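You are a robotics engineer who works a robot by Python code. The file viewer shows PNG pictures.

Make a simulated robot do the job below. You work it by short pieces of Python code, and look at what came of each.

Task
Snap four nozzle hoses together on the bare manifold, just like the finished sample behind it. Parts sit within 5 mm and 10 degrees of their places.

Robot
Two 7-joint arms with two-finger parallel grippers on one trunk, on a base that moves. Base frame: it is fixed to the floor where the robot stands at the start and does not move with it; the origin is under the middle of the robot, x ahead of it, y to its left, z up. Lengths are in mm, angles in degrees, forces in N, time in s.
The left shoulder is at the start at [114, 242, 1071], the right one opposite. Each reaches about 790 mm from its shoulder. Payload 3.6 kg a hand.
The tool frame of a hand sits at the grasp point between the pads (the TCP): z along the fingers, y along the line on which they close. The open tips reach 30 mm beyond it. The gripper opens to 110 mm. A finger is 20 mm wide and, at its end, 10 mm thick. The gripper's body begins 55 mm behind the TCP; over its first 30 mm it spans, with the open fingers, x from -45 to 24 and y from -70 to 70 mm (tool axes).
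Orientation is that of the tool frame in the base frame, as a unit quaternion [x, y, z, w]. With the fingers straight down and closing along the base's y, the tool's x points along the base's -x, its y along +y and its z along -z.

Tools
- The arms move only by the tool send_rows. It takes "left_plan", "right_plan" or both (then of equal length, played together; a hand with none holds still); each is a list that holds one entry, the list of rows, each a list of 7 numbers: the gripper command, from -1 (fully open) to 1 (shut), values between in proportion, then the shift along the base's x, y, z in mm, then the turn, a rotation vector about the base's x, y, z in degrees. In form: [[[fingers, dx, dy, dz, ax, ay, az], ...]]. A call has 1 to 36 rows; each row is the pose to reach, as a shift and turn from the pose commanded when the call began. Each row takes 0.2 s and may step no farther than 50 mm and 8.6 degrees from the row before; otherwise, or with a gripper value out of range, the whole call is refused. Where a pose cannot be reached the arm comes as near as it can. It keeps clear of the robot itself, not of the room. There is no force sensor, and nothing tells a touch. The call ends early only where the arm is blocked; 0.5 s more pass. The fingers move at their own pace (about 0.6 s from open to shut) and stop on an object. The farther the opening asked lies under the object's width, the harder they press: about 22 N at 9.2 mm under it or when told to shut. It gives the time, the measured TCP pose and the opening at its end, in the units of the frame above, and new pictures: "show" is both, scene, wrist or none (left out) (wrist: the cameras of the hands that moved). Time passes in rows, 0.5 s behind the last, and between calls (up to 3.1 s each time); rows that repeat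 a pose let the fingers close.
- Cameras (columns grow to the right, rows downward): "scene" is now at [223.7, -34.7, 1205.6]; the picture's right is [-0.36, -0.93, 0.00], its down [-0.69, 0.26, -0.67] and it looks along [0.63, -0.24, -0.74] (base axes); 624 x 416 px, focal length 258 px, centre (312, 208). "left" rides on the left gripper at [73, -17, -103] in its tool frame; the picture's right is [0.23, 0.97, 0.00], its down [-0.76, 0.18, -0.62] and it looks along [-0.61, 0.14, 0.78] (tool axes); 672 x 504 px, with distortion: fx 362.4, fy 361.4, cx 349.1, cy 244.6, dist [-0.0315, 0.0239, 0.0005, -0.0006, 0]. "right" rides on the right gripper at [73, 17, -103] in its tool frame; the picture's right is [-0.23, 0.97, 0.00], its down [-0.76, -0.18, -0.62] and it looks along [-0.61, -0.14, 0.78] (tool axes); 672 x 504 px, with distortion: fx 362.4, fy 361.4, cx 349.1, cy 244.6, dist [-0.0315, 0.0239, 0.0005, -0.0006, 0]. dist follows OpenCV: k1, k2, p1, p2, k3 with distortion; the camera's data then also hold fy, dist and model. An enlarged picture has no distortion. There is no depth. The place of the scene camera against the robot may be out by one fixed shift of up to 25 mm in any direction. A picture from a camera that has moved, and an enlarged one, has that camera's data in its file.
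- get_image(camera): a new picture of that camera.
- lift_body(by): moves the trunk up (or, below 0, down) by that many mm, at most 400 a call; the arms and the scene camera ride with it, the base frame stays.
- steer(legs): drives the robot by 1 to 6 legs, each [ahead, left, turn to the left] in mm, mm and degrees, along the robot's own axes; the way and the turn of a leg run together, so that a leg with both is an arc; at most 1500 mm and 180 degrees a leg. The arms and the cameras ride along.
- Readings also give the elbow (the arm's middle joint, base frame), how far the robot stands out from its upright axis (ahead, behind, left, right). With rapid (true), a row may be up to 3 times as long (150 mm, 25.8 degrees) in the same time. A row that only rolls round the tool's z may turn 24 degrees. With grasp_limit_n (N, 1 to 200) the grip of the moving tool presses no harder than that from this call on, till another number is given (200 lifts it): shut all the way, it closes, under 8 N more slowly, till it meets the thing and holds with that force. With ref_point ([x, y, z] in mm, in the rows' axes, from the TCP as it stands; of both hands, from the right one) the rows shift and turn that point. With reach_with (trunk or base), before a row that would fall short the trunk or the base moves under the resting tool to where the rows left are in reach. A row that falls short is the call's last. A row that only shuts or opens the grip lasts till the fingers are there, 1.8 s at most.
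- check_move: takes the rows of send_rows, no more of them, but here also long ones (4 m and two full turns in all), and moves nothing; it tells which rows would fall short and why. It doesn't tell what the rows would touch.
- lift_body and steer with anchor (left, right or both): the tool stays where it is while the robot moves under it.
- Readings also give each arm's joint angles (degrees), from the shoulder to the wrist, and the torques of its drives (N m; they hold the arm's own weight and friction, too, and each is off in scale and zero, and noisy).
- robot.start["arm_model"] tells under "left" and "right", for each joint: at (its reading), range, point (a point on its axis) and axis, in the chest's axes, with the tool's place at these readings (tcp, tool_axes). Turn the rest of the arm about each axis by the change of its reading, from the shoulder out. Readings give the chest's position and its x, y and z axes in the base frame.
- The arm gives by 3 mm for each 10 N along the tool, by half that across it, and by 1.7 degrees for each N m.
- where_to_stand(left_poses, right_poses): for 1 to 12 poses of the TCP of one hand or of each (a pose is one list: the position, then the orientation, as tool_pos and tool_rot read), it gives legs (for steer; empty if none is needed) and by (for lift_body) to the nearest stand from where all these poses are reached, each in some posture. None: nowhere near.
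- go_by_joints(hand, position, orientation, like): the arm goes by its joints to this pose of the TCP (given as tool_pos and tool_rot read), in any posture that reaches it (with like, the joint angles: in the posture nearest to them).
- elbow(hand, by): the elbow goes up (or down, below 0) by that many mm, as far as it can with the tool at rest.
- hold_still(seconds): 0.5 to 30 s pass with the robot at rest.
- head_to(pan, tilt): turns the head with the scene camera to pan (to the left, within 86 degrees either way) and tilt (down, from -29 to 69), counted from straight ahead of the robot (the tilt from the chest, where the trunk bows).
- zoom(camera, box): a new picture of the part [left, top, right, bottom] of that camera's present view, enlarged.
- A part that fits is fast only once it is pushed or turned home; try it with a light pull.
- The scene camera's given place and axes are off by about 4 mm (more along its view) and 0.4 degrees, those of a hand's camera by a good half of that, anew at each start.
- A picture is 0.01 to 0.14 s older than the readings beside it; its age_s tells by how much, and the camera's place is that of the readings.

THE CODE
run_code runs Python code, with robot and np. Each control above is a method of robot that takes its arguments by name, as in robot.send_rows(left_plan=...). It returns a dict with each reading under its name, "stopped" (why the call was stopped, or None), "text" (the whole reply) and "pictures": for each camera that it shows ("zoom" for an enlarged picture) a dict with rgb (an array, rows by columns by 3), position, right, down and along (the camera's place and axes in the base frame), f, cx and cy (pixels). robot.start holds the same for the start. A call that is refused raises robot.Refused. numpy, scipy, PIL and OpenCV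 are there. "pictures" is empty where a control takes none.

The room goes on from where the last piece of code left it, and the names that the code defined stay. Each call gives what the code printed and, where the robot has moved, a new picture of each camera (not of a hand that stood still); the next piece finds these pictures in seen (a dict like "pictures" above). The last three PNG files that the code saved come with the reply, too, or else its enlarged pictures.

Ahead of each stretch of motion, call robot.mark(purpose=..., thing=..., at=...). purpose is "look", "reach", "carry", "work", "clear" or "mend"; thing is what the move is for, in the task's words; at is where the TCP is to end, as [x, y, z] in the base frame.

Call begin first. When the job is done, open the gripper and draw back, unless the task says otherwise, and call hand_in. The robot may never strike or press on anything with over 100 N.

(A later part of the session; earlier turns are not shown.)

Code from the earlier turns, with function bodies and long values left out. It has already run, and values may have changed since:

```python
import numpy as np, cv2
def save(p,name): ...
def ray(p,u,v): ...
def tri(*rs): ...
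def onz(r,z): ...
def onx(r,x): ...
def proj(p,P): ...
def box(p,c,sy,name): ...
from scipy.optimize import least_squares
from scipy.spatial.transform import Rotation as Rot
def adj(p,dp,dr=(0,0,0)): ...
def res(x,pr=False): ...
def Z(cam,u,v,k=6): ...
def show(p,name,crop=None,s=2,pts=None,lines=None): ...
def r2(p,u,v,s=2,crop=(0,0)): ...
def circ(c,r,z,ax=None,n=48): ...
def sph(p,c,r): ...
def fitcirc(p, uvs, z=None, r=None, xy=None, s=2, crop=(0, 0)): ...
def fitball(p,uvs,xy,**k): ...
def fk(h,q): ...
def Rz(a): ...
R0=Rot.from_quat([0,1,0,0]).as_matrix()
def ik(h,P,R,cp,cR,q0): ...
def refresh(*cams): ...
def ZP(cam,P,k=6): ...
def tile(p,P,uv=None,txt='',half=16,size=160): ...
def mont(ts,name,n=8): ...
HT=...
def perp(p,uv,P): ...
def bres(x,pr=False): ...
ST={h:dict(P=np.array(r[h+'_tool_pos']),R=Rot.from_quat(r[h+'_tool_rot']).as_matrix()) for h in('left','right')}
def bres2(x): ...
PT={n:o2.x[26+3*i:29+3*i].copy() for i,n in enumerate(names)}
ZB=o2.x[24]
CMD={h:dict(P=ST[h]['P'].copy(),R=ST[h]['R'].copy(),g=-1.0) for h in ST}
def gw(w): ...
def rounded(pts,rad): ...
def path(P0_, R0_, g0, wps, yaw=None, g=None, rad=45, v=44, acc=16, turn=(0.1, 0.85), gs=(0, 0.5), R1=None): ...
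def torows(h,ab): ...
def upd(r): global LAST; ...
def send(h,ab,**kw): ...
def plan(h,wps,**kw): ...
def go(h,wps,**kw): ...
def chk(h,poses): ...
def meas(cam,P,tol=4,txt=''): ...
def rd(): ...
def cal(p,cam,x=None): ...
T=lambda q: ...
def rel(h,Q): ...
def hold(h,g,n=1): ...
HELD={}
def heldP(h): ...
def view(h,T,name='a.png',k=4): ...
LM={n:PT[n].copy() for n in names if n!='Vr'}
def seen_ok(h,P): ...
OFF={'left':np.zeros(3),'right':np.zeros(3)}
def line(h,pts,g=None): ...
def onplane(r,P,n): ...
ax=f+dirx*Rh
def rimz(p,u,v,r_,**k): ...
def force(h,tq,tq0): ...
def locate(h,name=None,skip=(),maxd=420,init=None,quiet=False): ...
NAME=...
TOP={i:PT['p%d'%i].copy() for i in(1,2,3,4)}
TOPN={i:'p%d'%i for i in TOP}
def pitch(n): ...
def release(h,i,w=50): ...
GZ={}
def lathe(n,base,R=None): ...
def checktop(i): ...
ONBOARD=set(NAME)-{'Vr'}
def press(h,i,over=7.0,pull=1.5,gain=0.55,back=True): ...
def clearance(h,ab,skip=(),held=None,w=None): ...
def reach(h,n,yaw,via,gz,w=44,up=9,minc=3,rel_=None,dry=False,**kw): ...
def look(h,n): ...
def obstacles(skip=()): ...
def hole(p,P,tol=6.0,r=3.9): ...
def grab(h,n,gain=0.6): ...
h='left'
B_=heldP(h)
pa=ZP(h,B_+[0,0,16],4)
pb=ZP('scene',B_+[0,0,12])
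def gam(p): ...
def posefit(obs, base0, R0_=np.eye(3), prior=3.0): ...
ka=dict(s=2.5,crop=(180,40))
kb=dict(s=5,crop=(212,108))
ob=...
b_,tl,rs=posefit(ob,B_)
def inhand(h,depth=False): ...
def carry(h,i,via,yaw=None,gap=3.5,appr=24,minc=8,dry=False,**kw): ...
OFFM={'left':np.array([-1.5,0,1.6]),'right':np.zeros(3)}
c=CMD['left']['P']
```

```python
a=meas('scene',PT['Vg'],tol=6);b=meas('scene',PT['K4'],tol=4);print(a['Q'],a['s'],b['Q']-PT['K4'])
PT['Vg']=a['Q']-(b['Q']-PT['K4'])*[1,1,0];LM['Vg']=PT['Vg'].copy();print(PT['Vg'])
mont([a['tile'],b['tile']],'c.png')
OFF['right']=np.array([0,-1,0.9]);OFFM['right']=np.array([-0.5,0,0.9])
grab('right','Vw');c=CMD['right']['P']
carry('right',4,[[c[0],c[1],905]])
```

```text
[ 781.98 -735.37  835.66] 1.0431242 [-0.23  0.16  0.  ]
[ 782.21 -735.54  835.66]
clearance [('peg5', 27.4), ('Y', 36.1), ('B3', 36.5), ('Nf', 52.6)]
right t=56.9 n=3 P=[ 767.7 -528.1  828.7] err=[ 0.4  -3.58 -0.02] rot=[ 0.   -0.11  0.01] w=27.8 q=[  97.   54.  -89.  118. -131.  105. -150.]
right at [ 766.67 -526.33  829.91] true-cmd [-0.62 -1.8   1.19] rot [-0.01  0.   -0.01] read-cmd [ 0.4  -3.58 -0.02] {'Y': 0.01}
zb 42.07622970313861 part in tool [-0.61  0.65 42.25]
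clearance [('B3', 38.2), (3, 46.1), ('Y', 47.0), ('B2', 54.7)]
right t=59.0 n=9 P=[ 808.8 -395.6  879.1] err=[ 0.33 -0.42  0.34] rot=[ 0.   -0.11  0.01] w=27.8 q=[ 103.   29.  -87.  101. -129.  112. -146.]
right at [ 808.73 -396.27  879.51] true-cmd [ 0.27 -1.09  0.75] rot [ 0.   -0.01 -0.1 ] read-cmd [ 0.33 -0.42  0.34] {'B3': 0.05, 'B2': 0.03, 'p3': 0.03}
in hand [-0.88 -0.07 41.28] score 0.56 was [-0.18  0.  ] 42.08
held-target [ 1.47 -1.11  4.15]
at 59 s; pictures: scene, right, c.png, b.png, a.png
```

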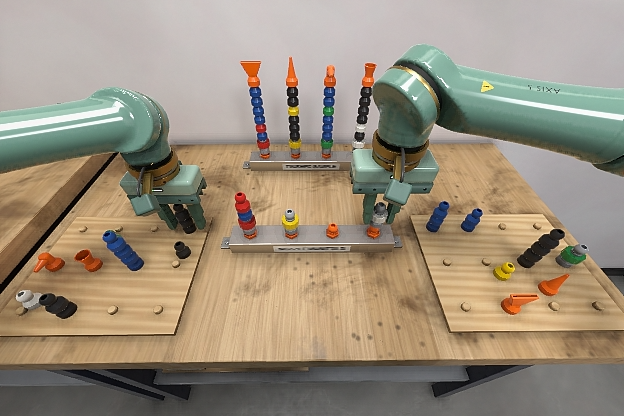

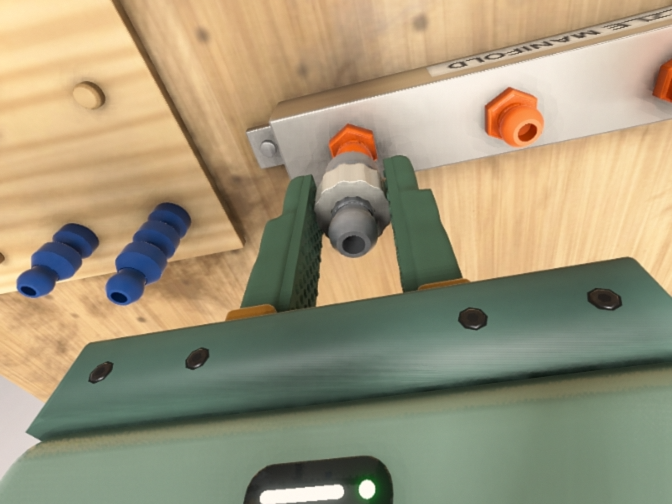

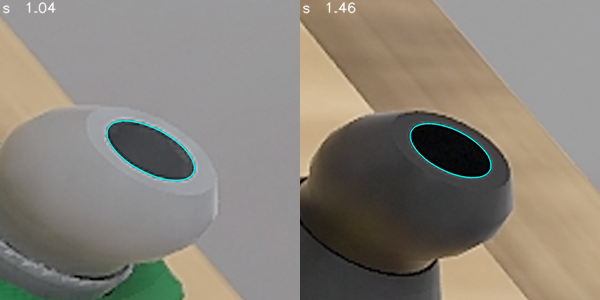

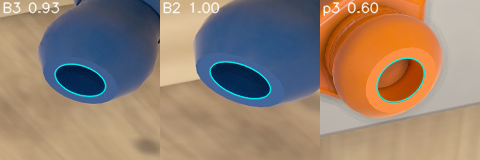

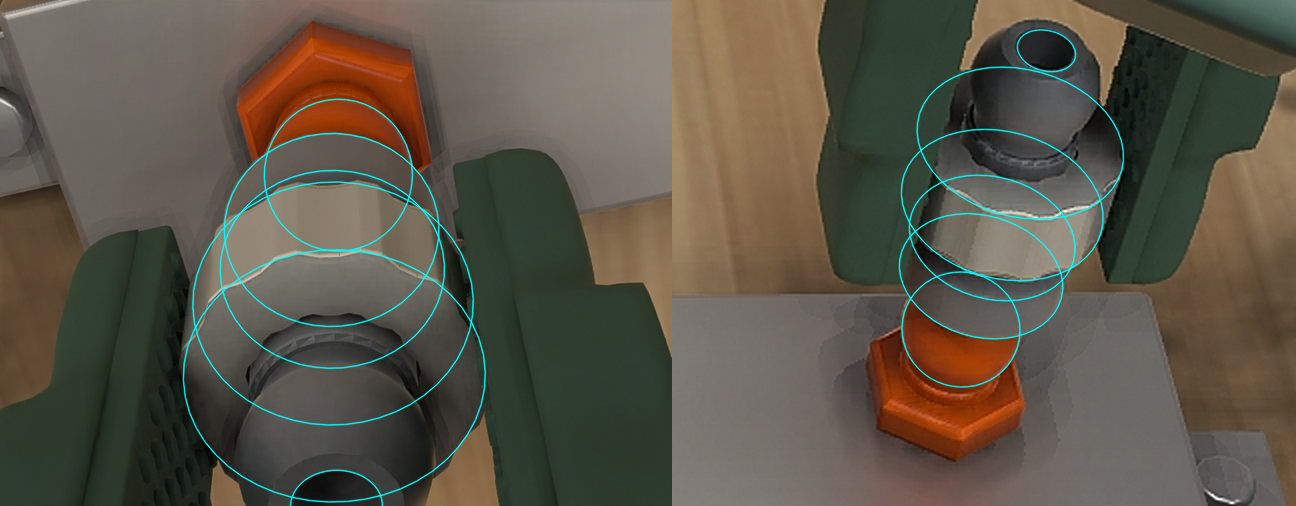

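```python
press('right',4,over=7,pull=1.0,gain=0.65)
c=CMD['right']['P']
for y in(4,-11,-26):
    ab=plan('right',[[c[0],c[1],935],[782,-735,935],[782,-735,829]],yaw=y,rad=40,acc=11,turn=(0.15,0.7));print(y,robot.check_move(right_plan=[torows('right',ab)])['text'])
```

```text
right t=61.0 n=9 P=[ 808.4 -394.8  864.6] err=[ 0.89 -0.34 -0.4 ] rot=[ 0.12 -0.11  0.01] w=27.8 q=[ 101.   29.  -88.  101. -130.  111. -145.]
right at [ 807.4  -395.24  864.88] true-cmd [-0.11 -0.78 -0.13] rot [ 0.05  0.   -0.08] read-cmd [ 0.89 -0.34 -0.4 ] {'B3': 0.02, 'p3': 0.02}
in hand [-0.9  -0.06 41.28] score 0.55 was [-0.88 -0.07] 41.28
held-target [  0.14  -0.04 -10.48]
4 right hand would fall short: row 10, 11, 12, 13, 14, 15 (row 10: joint 3, 7 at its end (1 is at the shoulder); short by 30.0 mm and 0.0 degrees; another posture of the arm reaches the last pose; with reach_with the robot looks for a place from which the rows are in reach)
-11 every row is in reach
-26 every row is in reach
at 61 s; pictures: scene, right, b.png, a.png
```

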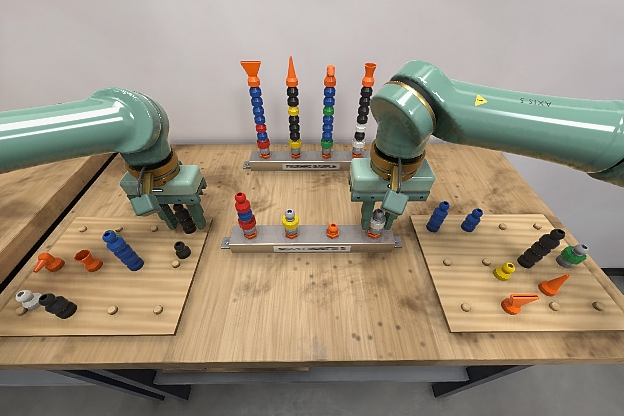

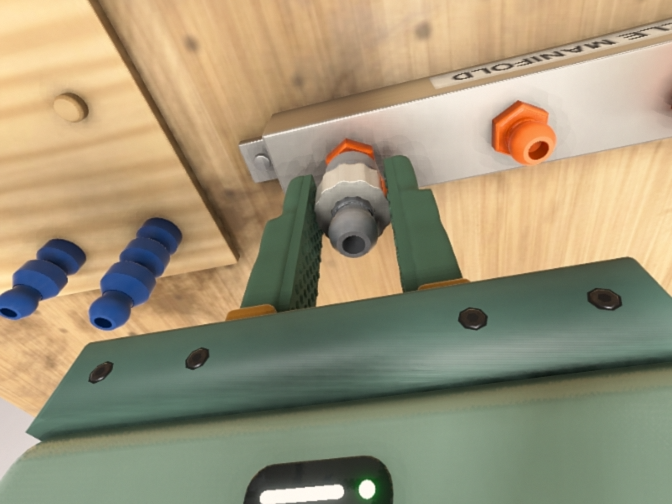

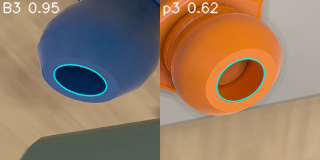

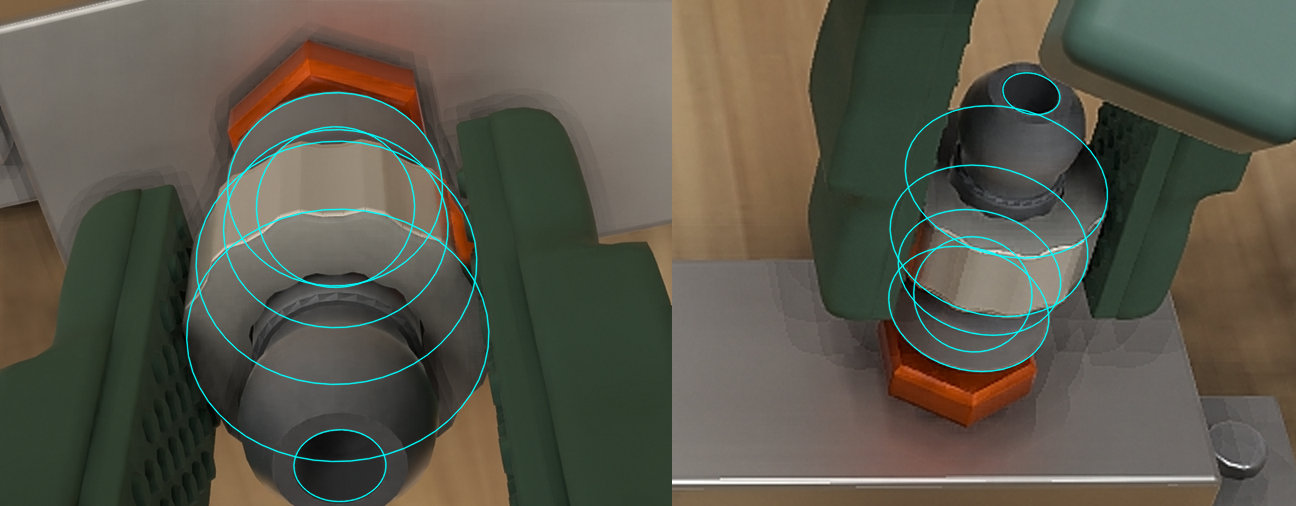

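```python
release('right',4,w=48)
c=CMD['right']['P']
reach('right','Vg',-26,[[c[0],c[1],935]],42,w=48,turn=(0.15,0.7))
refresh('scene');mont([checktop(3),checktop(4)],'c.png')
```

```text
right t=61.6 n=1 P=[ 808.1 -397.   866.5] err=[ 0.59 -2.54  1.5 ] rot=[ 0.12 -0.11  0.01] w=47.6 q=[ 102.   30.  -88.  101. -129.  111. -145.]
clearance [(4, 9.3), ('Vg', 9.5), ('K4', 15.4), (3, 32.8)]
right t=65.0 n=15 P=[ 782.  -737.1  837.2] err=[-0.21 -2.56 -0.56] rot=[-0.03 -0.11  0.46] w=47.6 q=[  99.   79.  -91.  104. -124.  100. -156.]
right at [ 780.41 -736.19  839.3 ] true-cmd [-1.8  -1.66  1.54] rot [-0.18 -0.08  0.15] read-cmd [-0.21 -2.56 -0.56] {'K4': 0.14, 'Vg': 0.14}
part in tool [-1.19  1.49 51.64]
top 3 seen-expected [0.03 0.02 0.  ] 0.75
top 4 seen-expected [ 0.05 -0.02  0.  ] 1.06
at 65 s; pictures: scene, right, b.png, a.png, c.png
```

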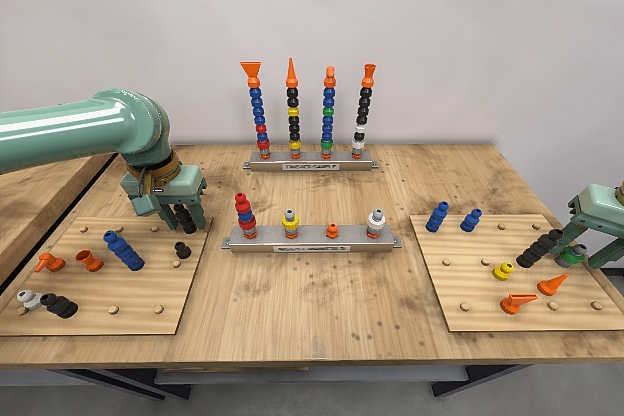

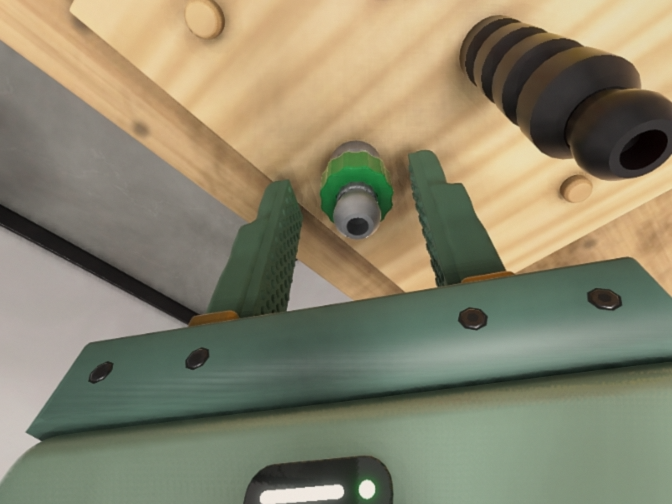

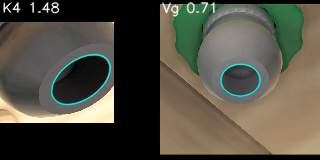

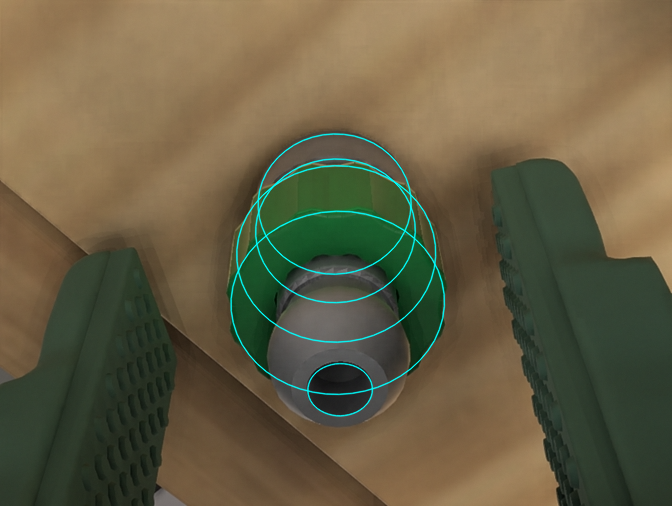

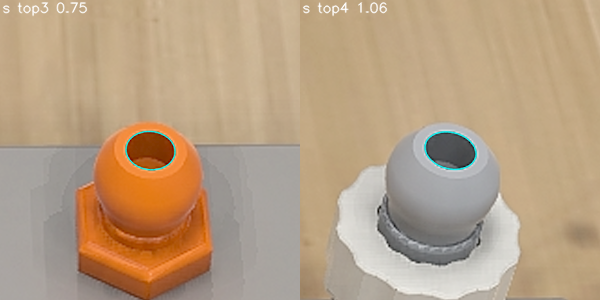

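```python
def topview(p,c,half=20,size=300):
    g=np.linspace(-half,half,size);Y_,X_=np.meshgrid(-g,-g)
    Q=np.stack([X_,Y_,0*X_],-1).reshape(-1,3)@Rz(4).T+c;uv=proj(p,Q).reshape(size,size,2).astype(np.float32)
    im=cv2.remap(p['rgb'],uv[...,0],uv[...,1],cv2.INTER_CUBIC);im=(255*(im/255.)**0.7).astype(np.uint8)
    for a in range(0,360,30):
        u=np.array([np.sin(np.radians(a)),np.cos(np.radians(a))])*size/2/half
        cv2.line(im,tuple((size/2+u*16).astype(int).tolist()),tuple((size/2+u*19).astype(int).tolist()),(0,255,255),1)
    return im
SAX={i:np.array([*ax[:2],0])+Rz(4)@[0,75.*(4-i),0] for i in(1,2,3,4)}
refresh('scene','right');ts=[]
for i in(1,2,3,4):
    c=SAX[i]+[0,0,823.6+29.7];ts.append(topview(ZP('scene',c),c))
for i in(1,2,3,4):
    if i==3:c=np.array([*PT['Vg'][:2],ZB+29.7]);ts.append(topview(ZP('right',c,3),c))
    else:c=np.array([*TOP[i][:2],823.6+29.7]);ts.append(topview(ZP('scene',c),c))
mont(ts,'a.png',4)
```

```text
at 65 s; pictures: a.png
```

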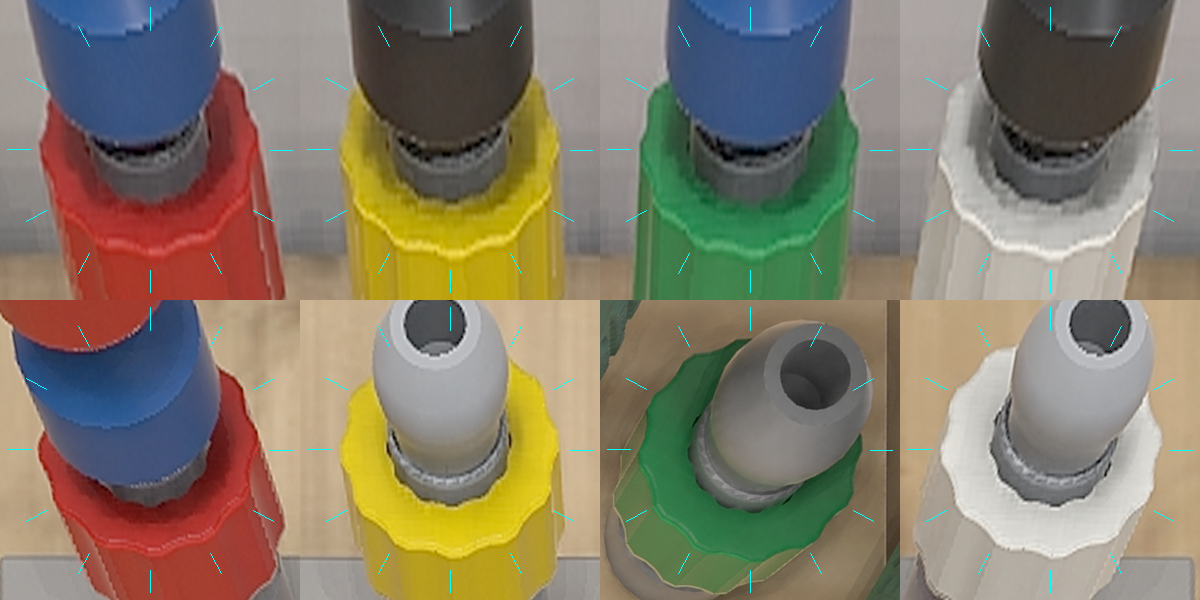

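```python
grab('right','Vg');c=CMD['right']['P']
via=[[c[0],c[1],945],[790,-400,945]]
carry('right',3,via,dry=True,appr=45);carry('right',3,via,appr=45)
```

```text
clearance [('K4', 6.9), ('Np', 52.8), ('Y', 82.1), ('Nf', 83.7)]
right t=66.4 n=3 P=[ 783.6 -734.7  829.4] err=[ 0.31 -0.56  1.28] rot=[-0.    0.   -0.02] w=27.7 q=[  98.   78.  -91.  104. -124.   99. -155.]
right at [ 782.21 -735.54  829.66] true-cmd [-1.08 -1.39  1.54] rot [0. 0. 0.] read-cmd [ 0.31 -0.56  1.28] {}
zb 42.0 part in tool [ 0. -0. 42.]
clearance [('K4', 8.8), (4, 22.8), (2, 35.2), ('Np', 53.3)]
every row is in reach
clearance [('K4', 8.8), (4, 22.8), (2, 35.2), ('Np', 53.3)]
right t=70.2 n=17 P=[ 801.7 -320.6  879.5] err=[-1.77 -0.13  0.81] rot=[-0.14 -0.09 -0.02] w=27.7 q=[ 101.   16.  -84.   93. -133.  116. -113.]
right at [ 802.44 -320.82  879.53] true-cmd [-1.03 -0.35  0.84] rot [0. 0. 0.] read-cmd [-1.77 -0.13  0.81] {'h2': 0.0}
in hand [-0.59 -0.13 41.14] score 0.62 was [ 0. -0.] 42.0
held-target [-0.05 -0.72  4.3 ]
at 70 s; pictures: scene, right, b.png, a.png
```

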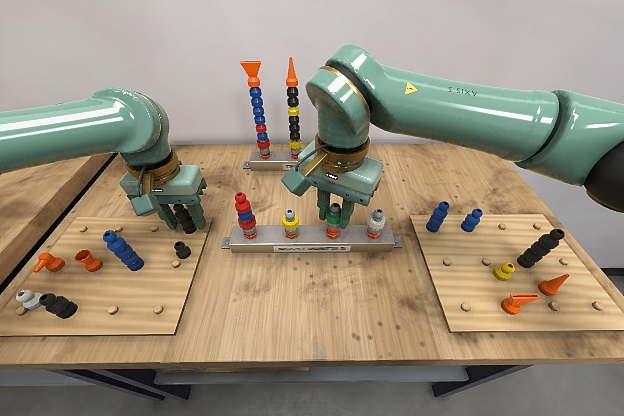

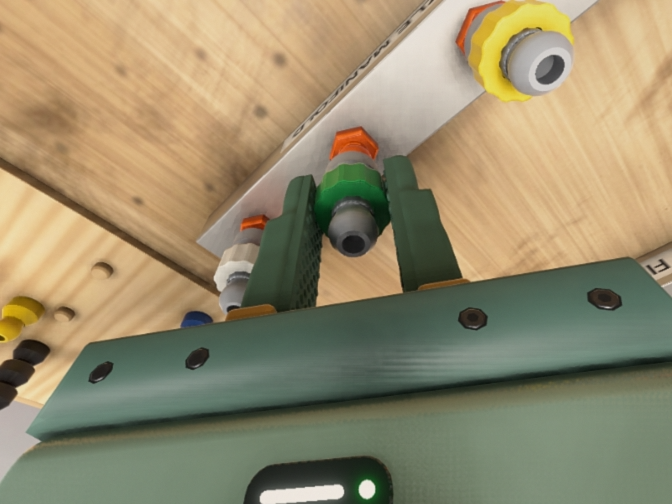

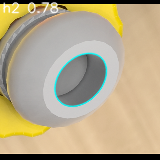

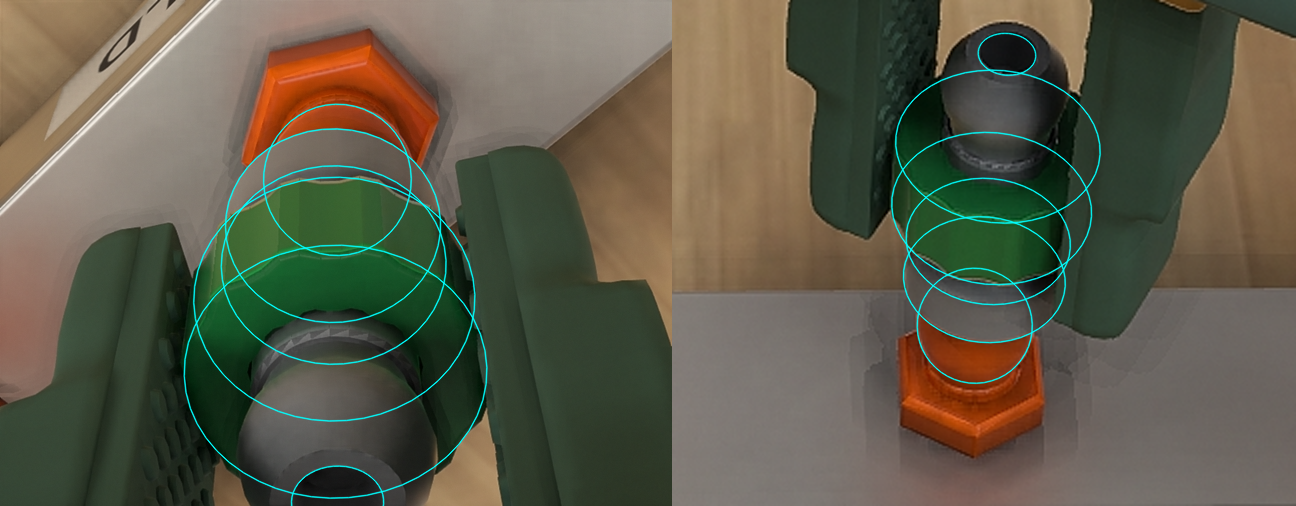

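```python
press('right',3,over=7,pull=1.2,gain=0.6)
```

```text
right t=72.3 n=9 P=[ 803.4 -320.5  864.6] err=[-0.1  -0.46 -0.39] rot=[0.03 0.11 0.12] w=27.7 q=[  99.   16.  -85.   93. -133.  114. -113.]
right at [ 802.77 -320.23  864.75] true-cmd [-0.73 -0.19 -0.24] rot [ 0.  0. -0.] read-cmd [-0.1  -0.46 -0.39] {'h2': 0.0}
in hand [-0.58 -0.12 41.14] score 0.59 was [-0.59 -0.13] 41.14
held-target [  0.27  -0.12 -10.48]
at 72 s; pictures: scene, right, b.png, a.png
```

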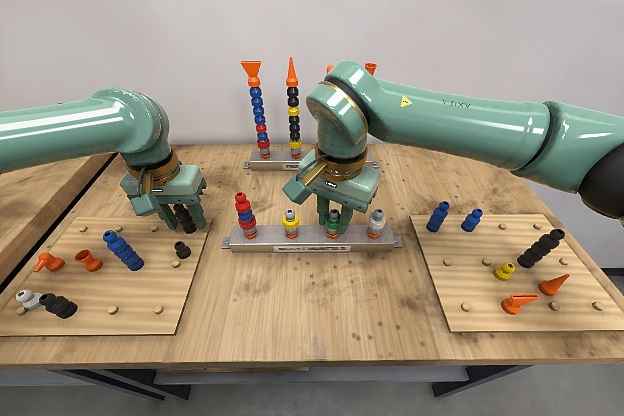

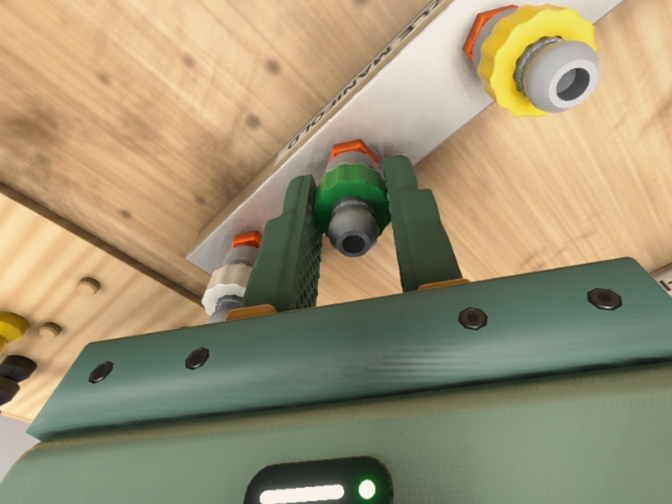

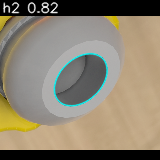

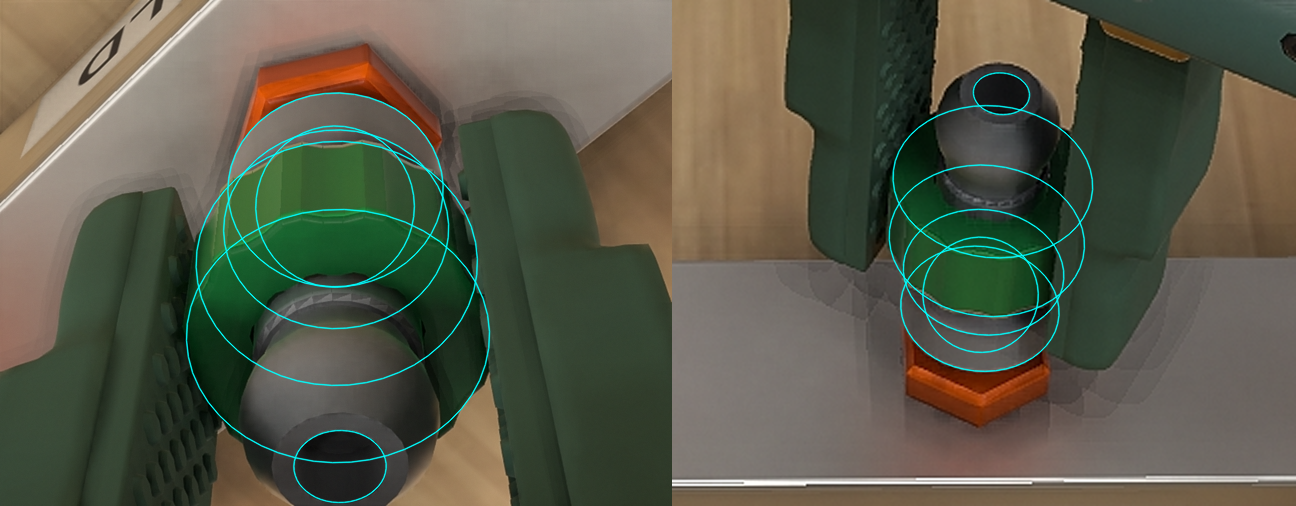

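```python
release('right',3,w=48)
c=CMD['right']['P']
reach('right','B3',4,[[c[0],c[1],928]],33,w=44,zt=928)
refresh('scene');mont([checktop(3),checktop(4)],'c.png')
```

```text
right t=72.9 n=1 P=[ 803.3 -321.3  866.3] err=[-0.2  -1.26  1.31] rot=[ 0.14  0.09 -0.13] w=47.6 q=[ 100.   16.  -85.   92. -133.  114. -113.]
clearance [(3, 9.0), ('B3', 10.0), ('B2', 18.9), (4, 22.1)]
right t=75.8 n=12 P=[ 844.8 -519.5  829.4] err=[-1.56 -0.57  0.64] rot=[ 0.12 -0.11  0.01] w=44.6 q=[  99.   45.  -90.   98. -128.  103. -160.]
right at [ 844.89 -519.97  829.2 ] true-cmd [-1.47 -1.03  0.44] rot [ 0.01 -0.   -0.01] read-cmd [-1.56 -0.57  0.64] {'B2': 0.01}
part in tool [-1.47 -0.07 41.54]
top 3 seen-expected [ 0.09 -0.04  0.  ] 1.05
top 4 seen-expected [ 0.1  -0.08  0.  ] 1.06
at 76 s; pictures: scene, right, b.png, a.png, c.png
```

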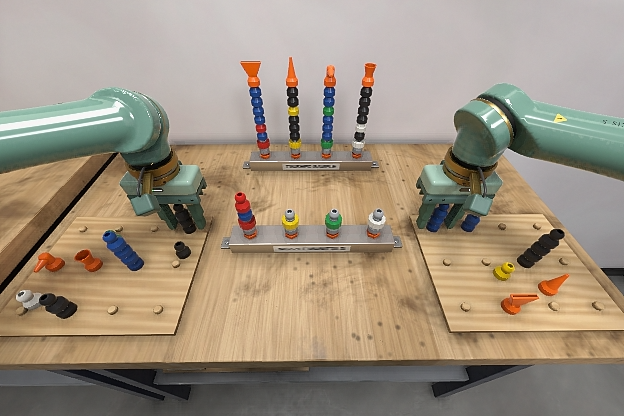

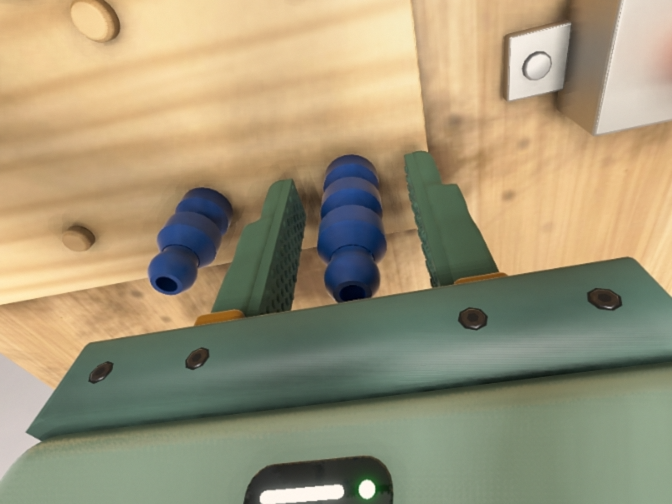

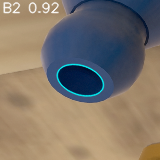

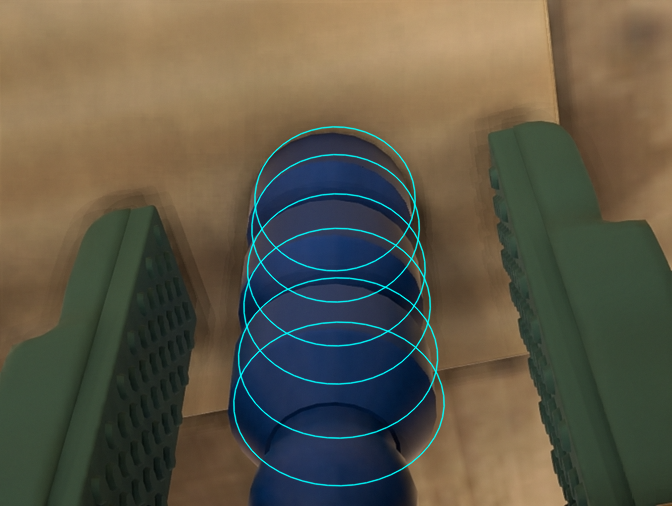

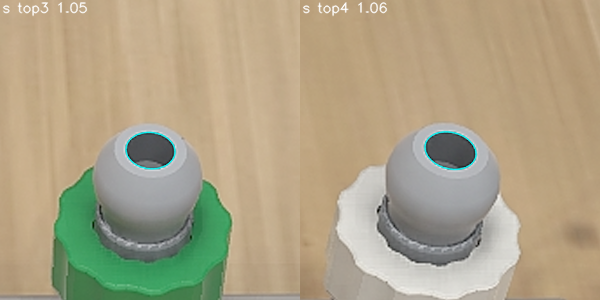

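```python
def rims(n):
    if n[0]=='N':return [(11.9,0),(11.9,NSH)]
    if n[0]=='V':return [(11.9,0)]
    return [(11.9,20*k+z) for k in range(int(HT[n]//20)) for z in(0,8.8)]
NSH=9.5
def rimfit(p,n,base0,Rm=np.eye(3),sig=(1.5,1.5,1.5),arc=55,tilt=0.01,extra=None,rr=None):
    g=np.log(cv2.GaussianBlur(p['rgb'].astype(np.float32),(0,0),1.2)+10)
    sc=p['f']/np.linalg.norm(base0-p['position']);v=Rm.T@(p['position']-base0);a0=np.arctan2(v[1],v[0])
    t=a0+np.radians(np.linspace(-arc,arc,23));rr=rr or rims(n)
    Lp=np.array([[r_*np.cos(a),r_*np.sin(a),z] for r_,z in rr for a in t]);Lt=np.array([[-np.sin(a),np.cos(a),0] for r_,z in rr for a in t])
    def pts(x):
        R=Rot.from_rotvec(np.radians([x[3],x[4],0])).as_matrix()@Rm
        a=proj(p,base0+x[:3]+Lp@R.T);b=proj(p,base0+x[:3]+(Lp+0.1*Lt)@R.T)-a;b/=np.linalg.norm(b,axis=1,keepdims=True)
        return a,np.stack([-b[:,1],b[:,0]],1)
    def prof(a,nr,s):
        U=a[:,None,:]+nr[:,None,:]*s[None,:,None]
        f=lambda U:cv2.remap(g,U[...,0].astype(np.float32),U[...,1].astype(np.float32),cv2.INTER_LINEAR,borderMode=cv2.BORDER_REPLICATE)
        return np.linalg.norm(f(U+nr[:,None,:]*1.5)-f(U-nr[:,None,:]*1.5),axis=2)
    best=(-1,None);ex=Rz(np.degrees(a0))
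    for dx in np.arange(-3,3.1,0.25):
        for dy in np.arange(-2,2.1,0.5):
            x=np.r_[Rm@ex@[dx,dy,0],0,0];S=np.sqrt(prof(*pts(x),np.array([0.]))).mean()
            if S>best[0]:best=(S,x)
    x=best[1]
    for w in(0.8,0.5,0.4):
        a,nr=pts(x);s_=np.arange(-w*sc,w*sc,0.25);G=prof(a,nr,s_);m=G.argmax(1);E=a+nr*s_[m][:,None]
        wt=np.clip(G.max(1)/0.1,0,1)*((m>0)&(m<len(s_)-1))
        def f(x):
            a,nr=pts(x);r=np.r_[((E-a)*nr).sum(1)/sc/0.2*wt,x[:3]/np.array(sig),x[3:]/tilt]
            return r if extra is None else np.r_[r,extra(base0+x[:3])]
        q=least_squares(f,x,loss='soft_l1');x=q.x
    return base0+x[:3],x[3:],float(np.median(np.abs(q.fun[:len(E)]))*0.2)
def look(h,n,loc=True):
    P=PT[n];b0=np.array([P[0],P[1],ZB])
    if loc:locate(h,'b.png')
    p=ZP(h,b0+[0,0,min(HT[n],60)/2],3);b,tl,e=rimfit(p,n,b0)
    print('part in tool',rel(h,b0),'by rims',rel(h,b),'res',round(e,2))
    SEEN[h]=b;show(gam(p),'a.png',s=1,lines=lathe(n,b))
SEEN={}
look('right','B3',False);import shutil;shutil.copy('a.png','c.png')
look('left','K3')
```

```text
part in tool [-1.47 -0.07 41.54] by rims [-2.25 -1.03 41.65] res 0.06
left at [813.53 -41.55 828.84] true-cmd [-0.21  0.18  1.28] rot [ 0.  0. -0.] read-cmd [0.66 0.73 1.04] {'K1': 0.01}
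part in tool [ 0.14 -0.68 41.18] by rims [ 0.59 -0.8  40.85] res 0.06
at 76 s; pictures: c.png, b.png, a.png
```

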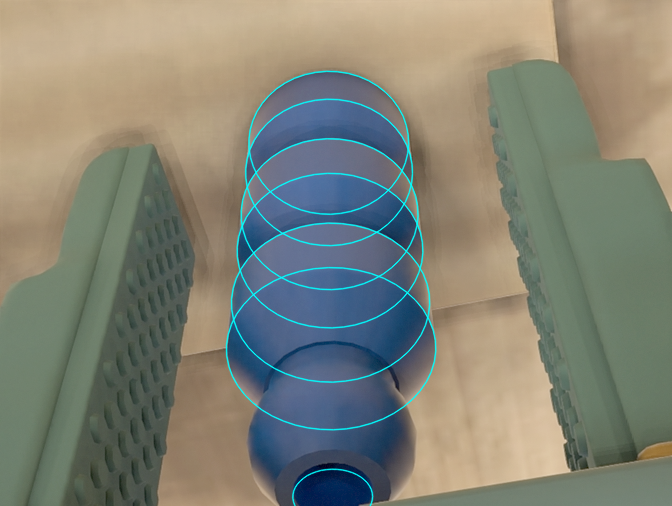

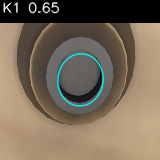

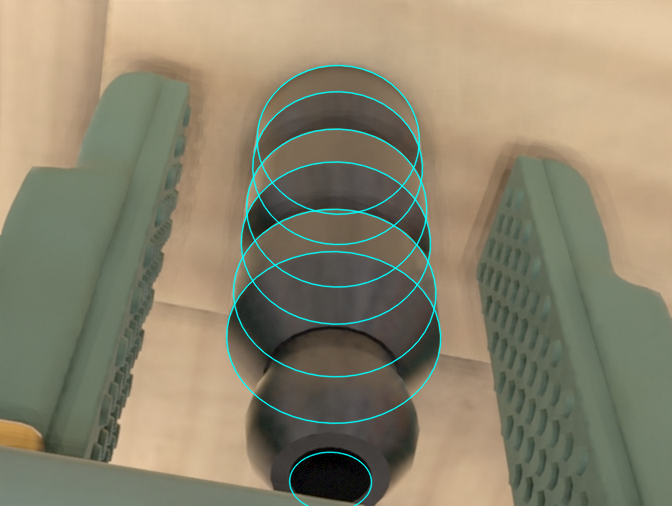

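```python
def grab(h,n,gain=0.6):
    b=SEEN[h];d=(b+[0,0,GZ[h]]-ST[h]['P']);exp=ST[h]['P']+d;d=d*[gain,gain,1];c=CMD[h]['P'].copy()
    assert np.linalg.norm(d[:2])<3.5 and -14<d[2]<-4
    robot.mark(purpose='reach',thing=NAME[n],at=[float(a) for a in exp])
    ab=line(h,[c+d*[1,1,0.65],c+d]);assert clearance(h,ab,skip=(n,))>0.8
    send(h,ab+line(h,[c+d],g=1.0))
    LM.pop(n,None);ONBOARD.discard(n)
    ST[h]['P']=exp;ST[h]['R']=CMD[h]['R'].copy()
    HELD[h]=dict(n=n,zb=GZ[h],xy=np.zeros(2));inhand(h,True)
    assert 20<ST[h]['w']<30
def inhand(h,depth=False,name=None):
    H=HELD[h];n=H['n'];refresh(h);b0=heldP(h);Rm=ST[h]['R']@R0
    p=ZP(h,b0+[0,0,min(HT[n],60)/2],3);ex=None
    zt_=H['zb']-HT[n];a=None
    if n[0]!='N' and zt_>-22:
        a=meas(h,b0+Rm@[0,0,HT[n]],tol=2.5)
        if a['s']<0.25:a=None
    def ex(b):
        u=rel(h,b);r=[u[1]/0.15]
        if a is not None:r+=list(np.cross(b+Rm@[0,0,HT[n]-0.3]-a['ray'][0],a['ray'][1])/0.15)
        return r
    b,tl,e=rimfit(p,n,b0,Rm,sig=(1.2,1.2,1.2),arc=42,extra=ex);q=rel(h,b)
    b2,tl,e2=rimfit(p,n,b,Rm,sig=(.5,.5,.5),arc=42,tilt=3.0) if len(rims(n))>2 else (b,np.zeros(2),0)
    print('in hand',q,'res',round(e,2),'tilt',tl,'bore',a is not None,'was',H['xy'],round(H['zb'],2))
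    H['xy']=q[:2];H['zb']=q[2]
    if name:show(gam(p),name,s=1,lines=lathe(n,b,Rm))
grab('left','K3');c=CMD['left']['P']
carry('left',2,[[c[0],c[1],958],[797,-200,958]],appr=45)
```

```text
clearance [('B4', 26.4), ('peg0', 31.2), ('K1', 37.5), (1, 42.9)]
left t=77.0 n=3 P=[814.3 -42.9 821.1] err=[ 0.87 -0.66  1.89] rot=[-0.01  0.23 -0.1 ] w=23.5 q=[103.  47. -97.  98. 117. -98.  82.]
in hand [-0.28 -0.07 33.3 ] res 0.07 tilt [ 0.11 -0.05] bore False was [0. 0.] 32.5
clearance [(1, 13.3), ('B4', 28.1), ('K1', 31.1), (3, 44.6)]
left t=80.1 n=13 P=[ 797.8 -249.   907.7] err=[-1.24 -3.31  0.47] rot=[-0.01  0.23 -0.1 ] w=23.5 q=[ 116.   18.  -98.   94.  131. -102.  106.]
left at [ 798.45 -247.34  908.75] true-cmd [-0.59 -1.65  1.52] rot [ 0.03  0.02 -0.05] read-cmd [-1.24 -3.31  0.47] {'h1': 0.03, 'h3': 0.02}
in hand [-0.32 -0.08 33.32] res 0.08 tilt [-0.02 -0.09] bore False was [-0.28 -0.07] 33.3
held-target [ 0.93 -1.64  3.4 ]
at 80 s; pictures: scene, left, b.png, a.png
```

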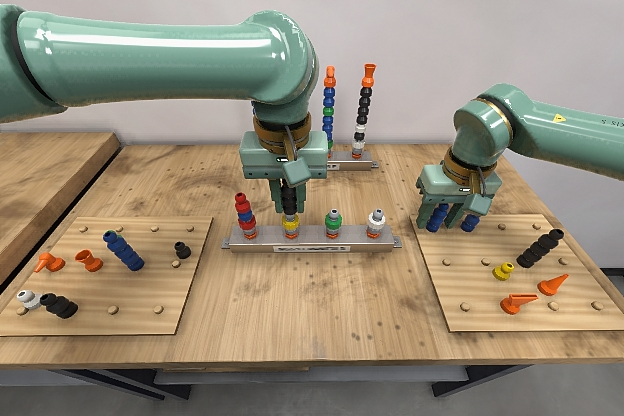

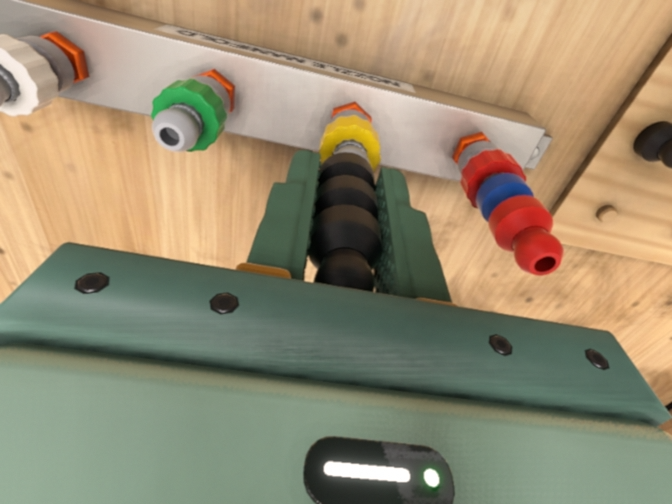

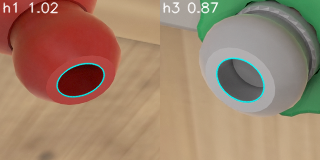

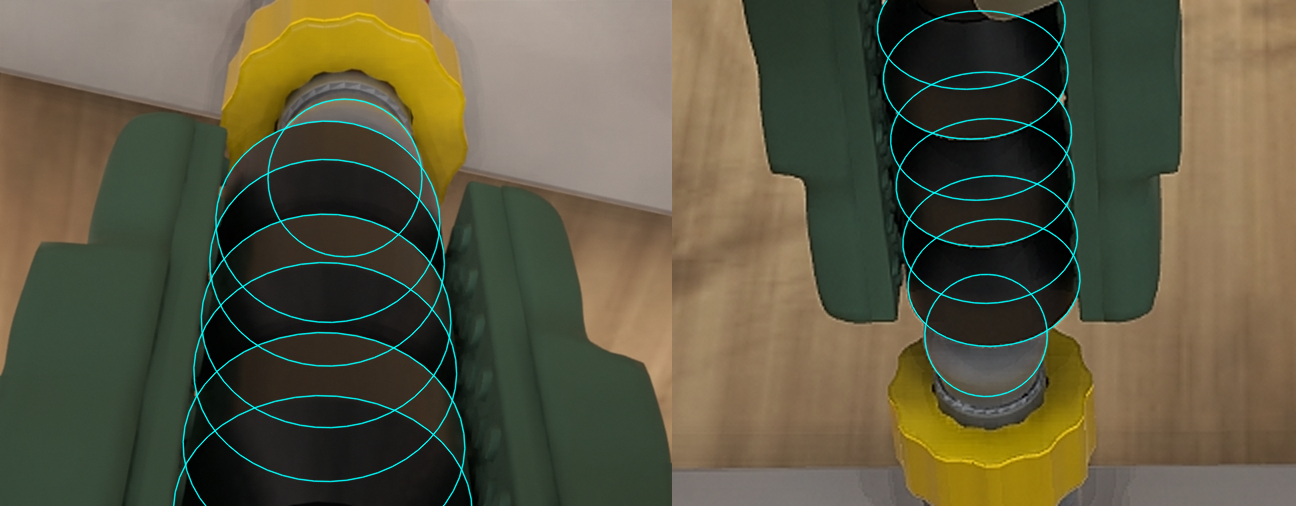

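```python
press('left',2,over=6.5,pull=1.2,gain=0.6)
```

```text
left t=82.0 n=9 P=[ 798.  -245.8  896.1] err=[-0.48 -1.09  1.68] rot=[-0.24  0.22 -0.1 ] w=23.5 q=[ 114.   19.  -99.   94.  129. -100.  106.]
left at [ 797.5  -245.73  895.05] true-cmd [-0.98 -1.02  0.62] rot [ 0.01  0.01 -0.02] read-cmd [-0.48 -1.09  1.68] {'h1': 0.01, 'h3': 0.01}
in hand [-0.01 -0.15 32.83] res 0.09 tilt [0.13 0.07] bore False was [-0.32 -0.08] 33.32
held-target [-0.31 -0.13 -9.81]
at 82 s; pictures: scene, left, b.png, a.png
```

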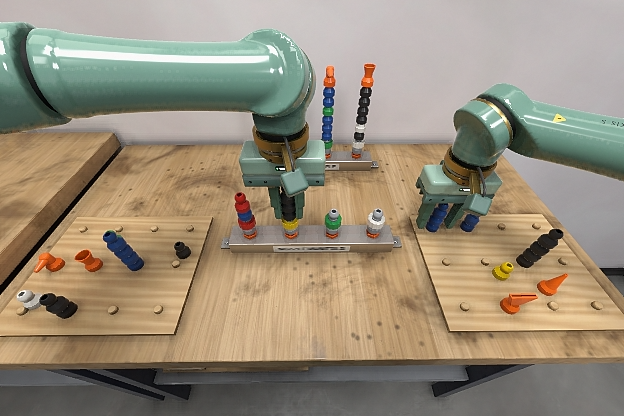

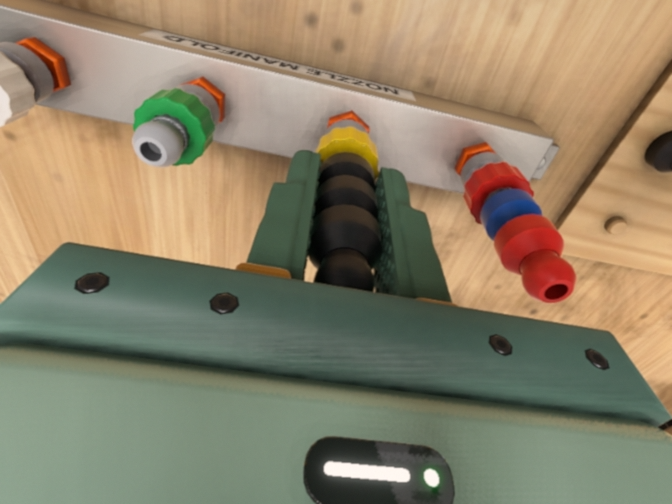

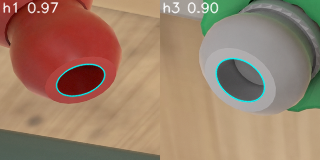

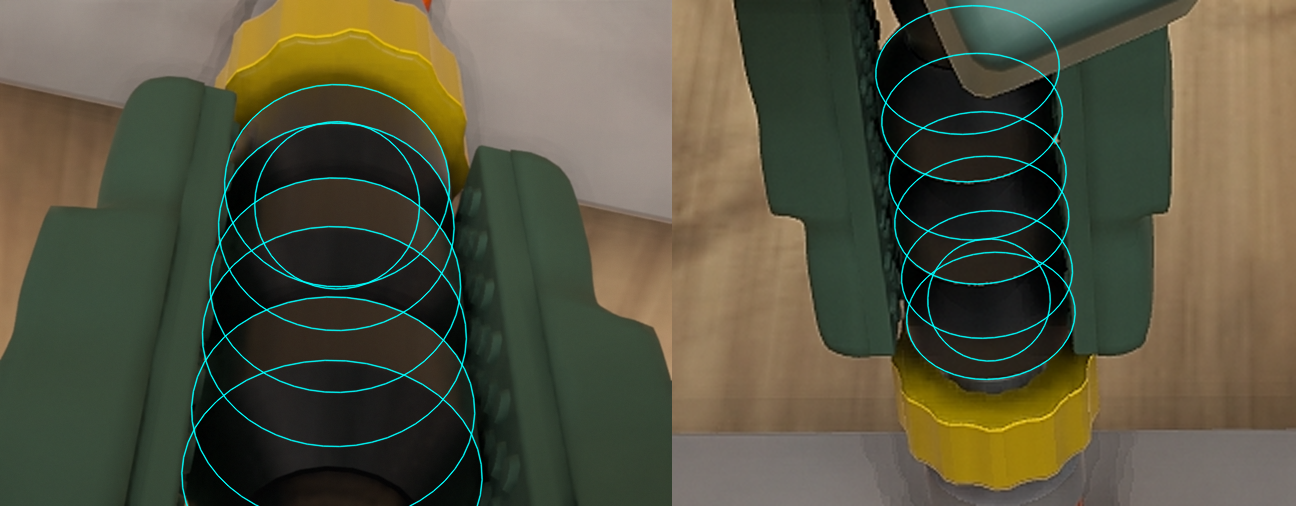

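```python
release('left',2,w=44)
c=CMD['left']['P']
reach('left','K1',-16,[[c[0],c[1],982],[770,-130,965]],31.2,w=42,zt=920)
refresh('scene');mont([checktop(1),checktop(2)],'c.png')
```

```text
left t=82.7 n=1 P=[ 800.3 -244.3  895.1] err=[1.82 0.41 0.68] rot=[-0.24  0.34  0.01] w=44.5 q=[ 114.   19.  -99.   94.  129. -101.  106.]
clearance [(2, 4.3), ('K1', 9.4), ('B4', 16.2), ('peg3', 17.1)]
left t=85.7 n=13 P=[758.1 -51.1 825.9] err=[ 0.26  0.61 -0.36] rot=[-0.1   0.13 -0.21] w=42.5 q=[ 101.   54.  -94.  113.  116. -101.   72.]
left at [757.41 -51.42 826.61] true-cmd [-0.42  0.29  0.35] rot [ 0.  0. -0.] read-cmd [ 0.26  0.61 -0.36] {'K1': 0.01}
part in tool [-0.34 -0.73 38.95] by rims [-0.1  -0.75 37.62] res 0.05
top 1 seen-expected [ 0.1  -0.01  0.  ] 1.08
top 2 seen-expected [ 0.1  -0.04  0.  ] 1.51
at 86 s; pictures: scene, left, b.png, a.png, c.png
```

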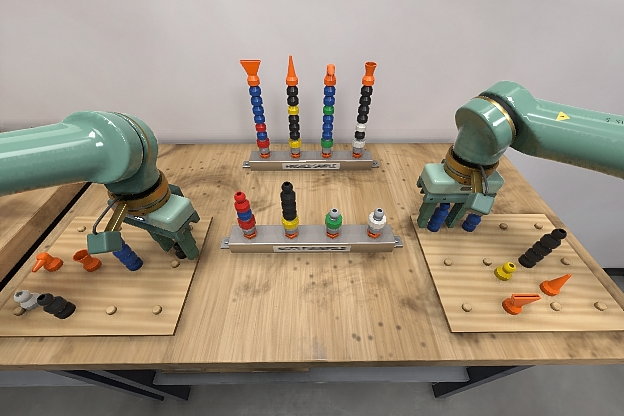

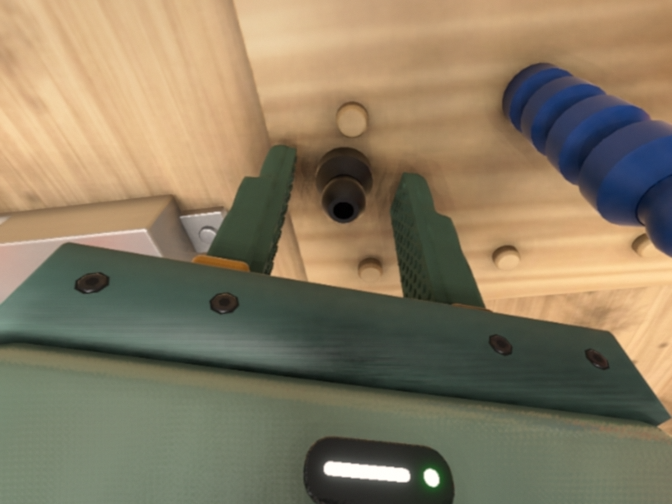

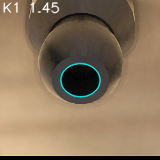

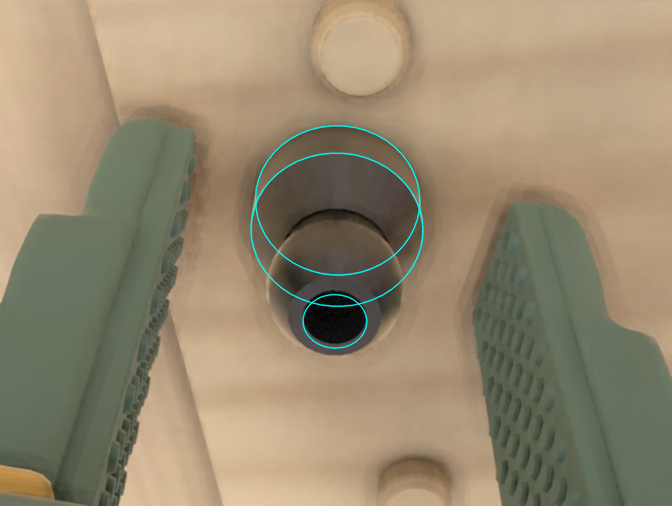

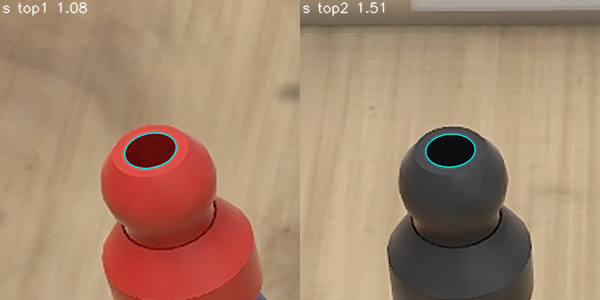

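```python
look('right','B3');grab('right','B3');c=CMD['right']['P']
carry('right',3,[[c[0],c[1],925]],appr=20,rad=35)
```

```text
right at [ 842.52 -517.09  832.57] true-cmd [-3.84  1.85  3.82] rot [-0.19 -0.02  0.03] read-cmd [ 0.54 -1.07  2.44] {'B3': 0.12, 'B2': 0.11}
part in tool [-3.62 -2.96 44.93] by rims [-1.82 -1.02 42.33] res 0.06
clearance [('B2', 18.1), (4, 47.1), ('peg5', 71.9), ('K4', 76.6)]
right t=86.8 n=3 P=[ 848.1 -520.1  819.9] err=[ 0.6  -0.55  0.47] rot=[0.11 0.   0.01] w=23.6 q=[  98.   45.  -91.   98. -128.  102. -160.]
in hand [-0.32 -0.01 32.4 ] res 0.06 tilt [-0.05 -0.07] bore False was [0. 0.] 33
clearance [(4, 22.6), ('B2', 28.3), (2, 31.0), ('K4', 77.0)]
right t=89.7 n=12 P=[ 804.5 -323.1  908.1] err=[ 1.35 -2.61  1.01] rot=[0.11 0.   0.01] w=23.6 q=[ 107.   17.  -87.   93. -126.  114. -143.]
right at [ 803.86 -322.92  908.49] true-cmd [ 0.71 -2.43  1.4 ] rot [-0.02 -0.    0.01] read-cmd [ 1.35 -2.61  1.01] {'h4': 0.01, 'h2': 0.0}
in hand [-0.25 -0.03 32.22] res 0.07 tilt [-0.1  -0.07] bore False was [-0.32 -0.01] 32.4
held-target [ 1.15 -2.47  4.17]
at 90 s; pictures: scene, right, b.png, a.png
```

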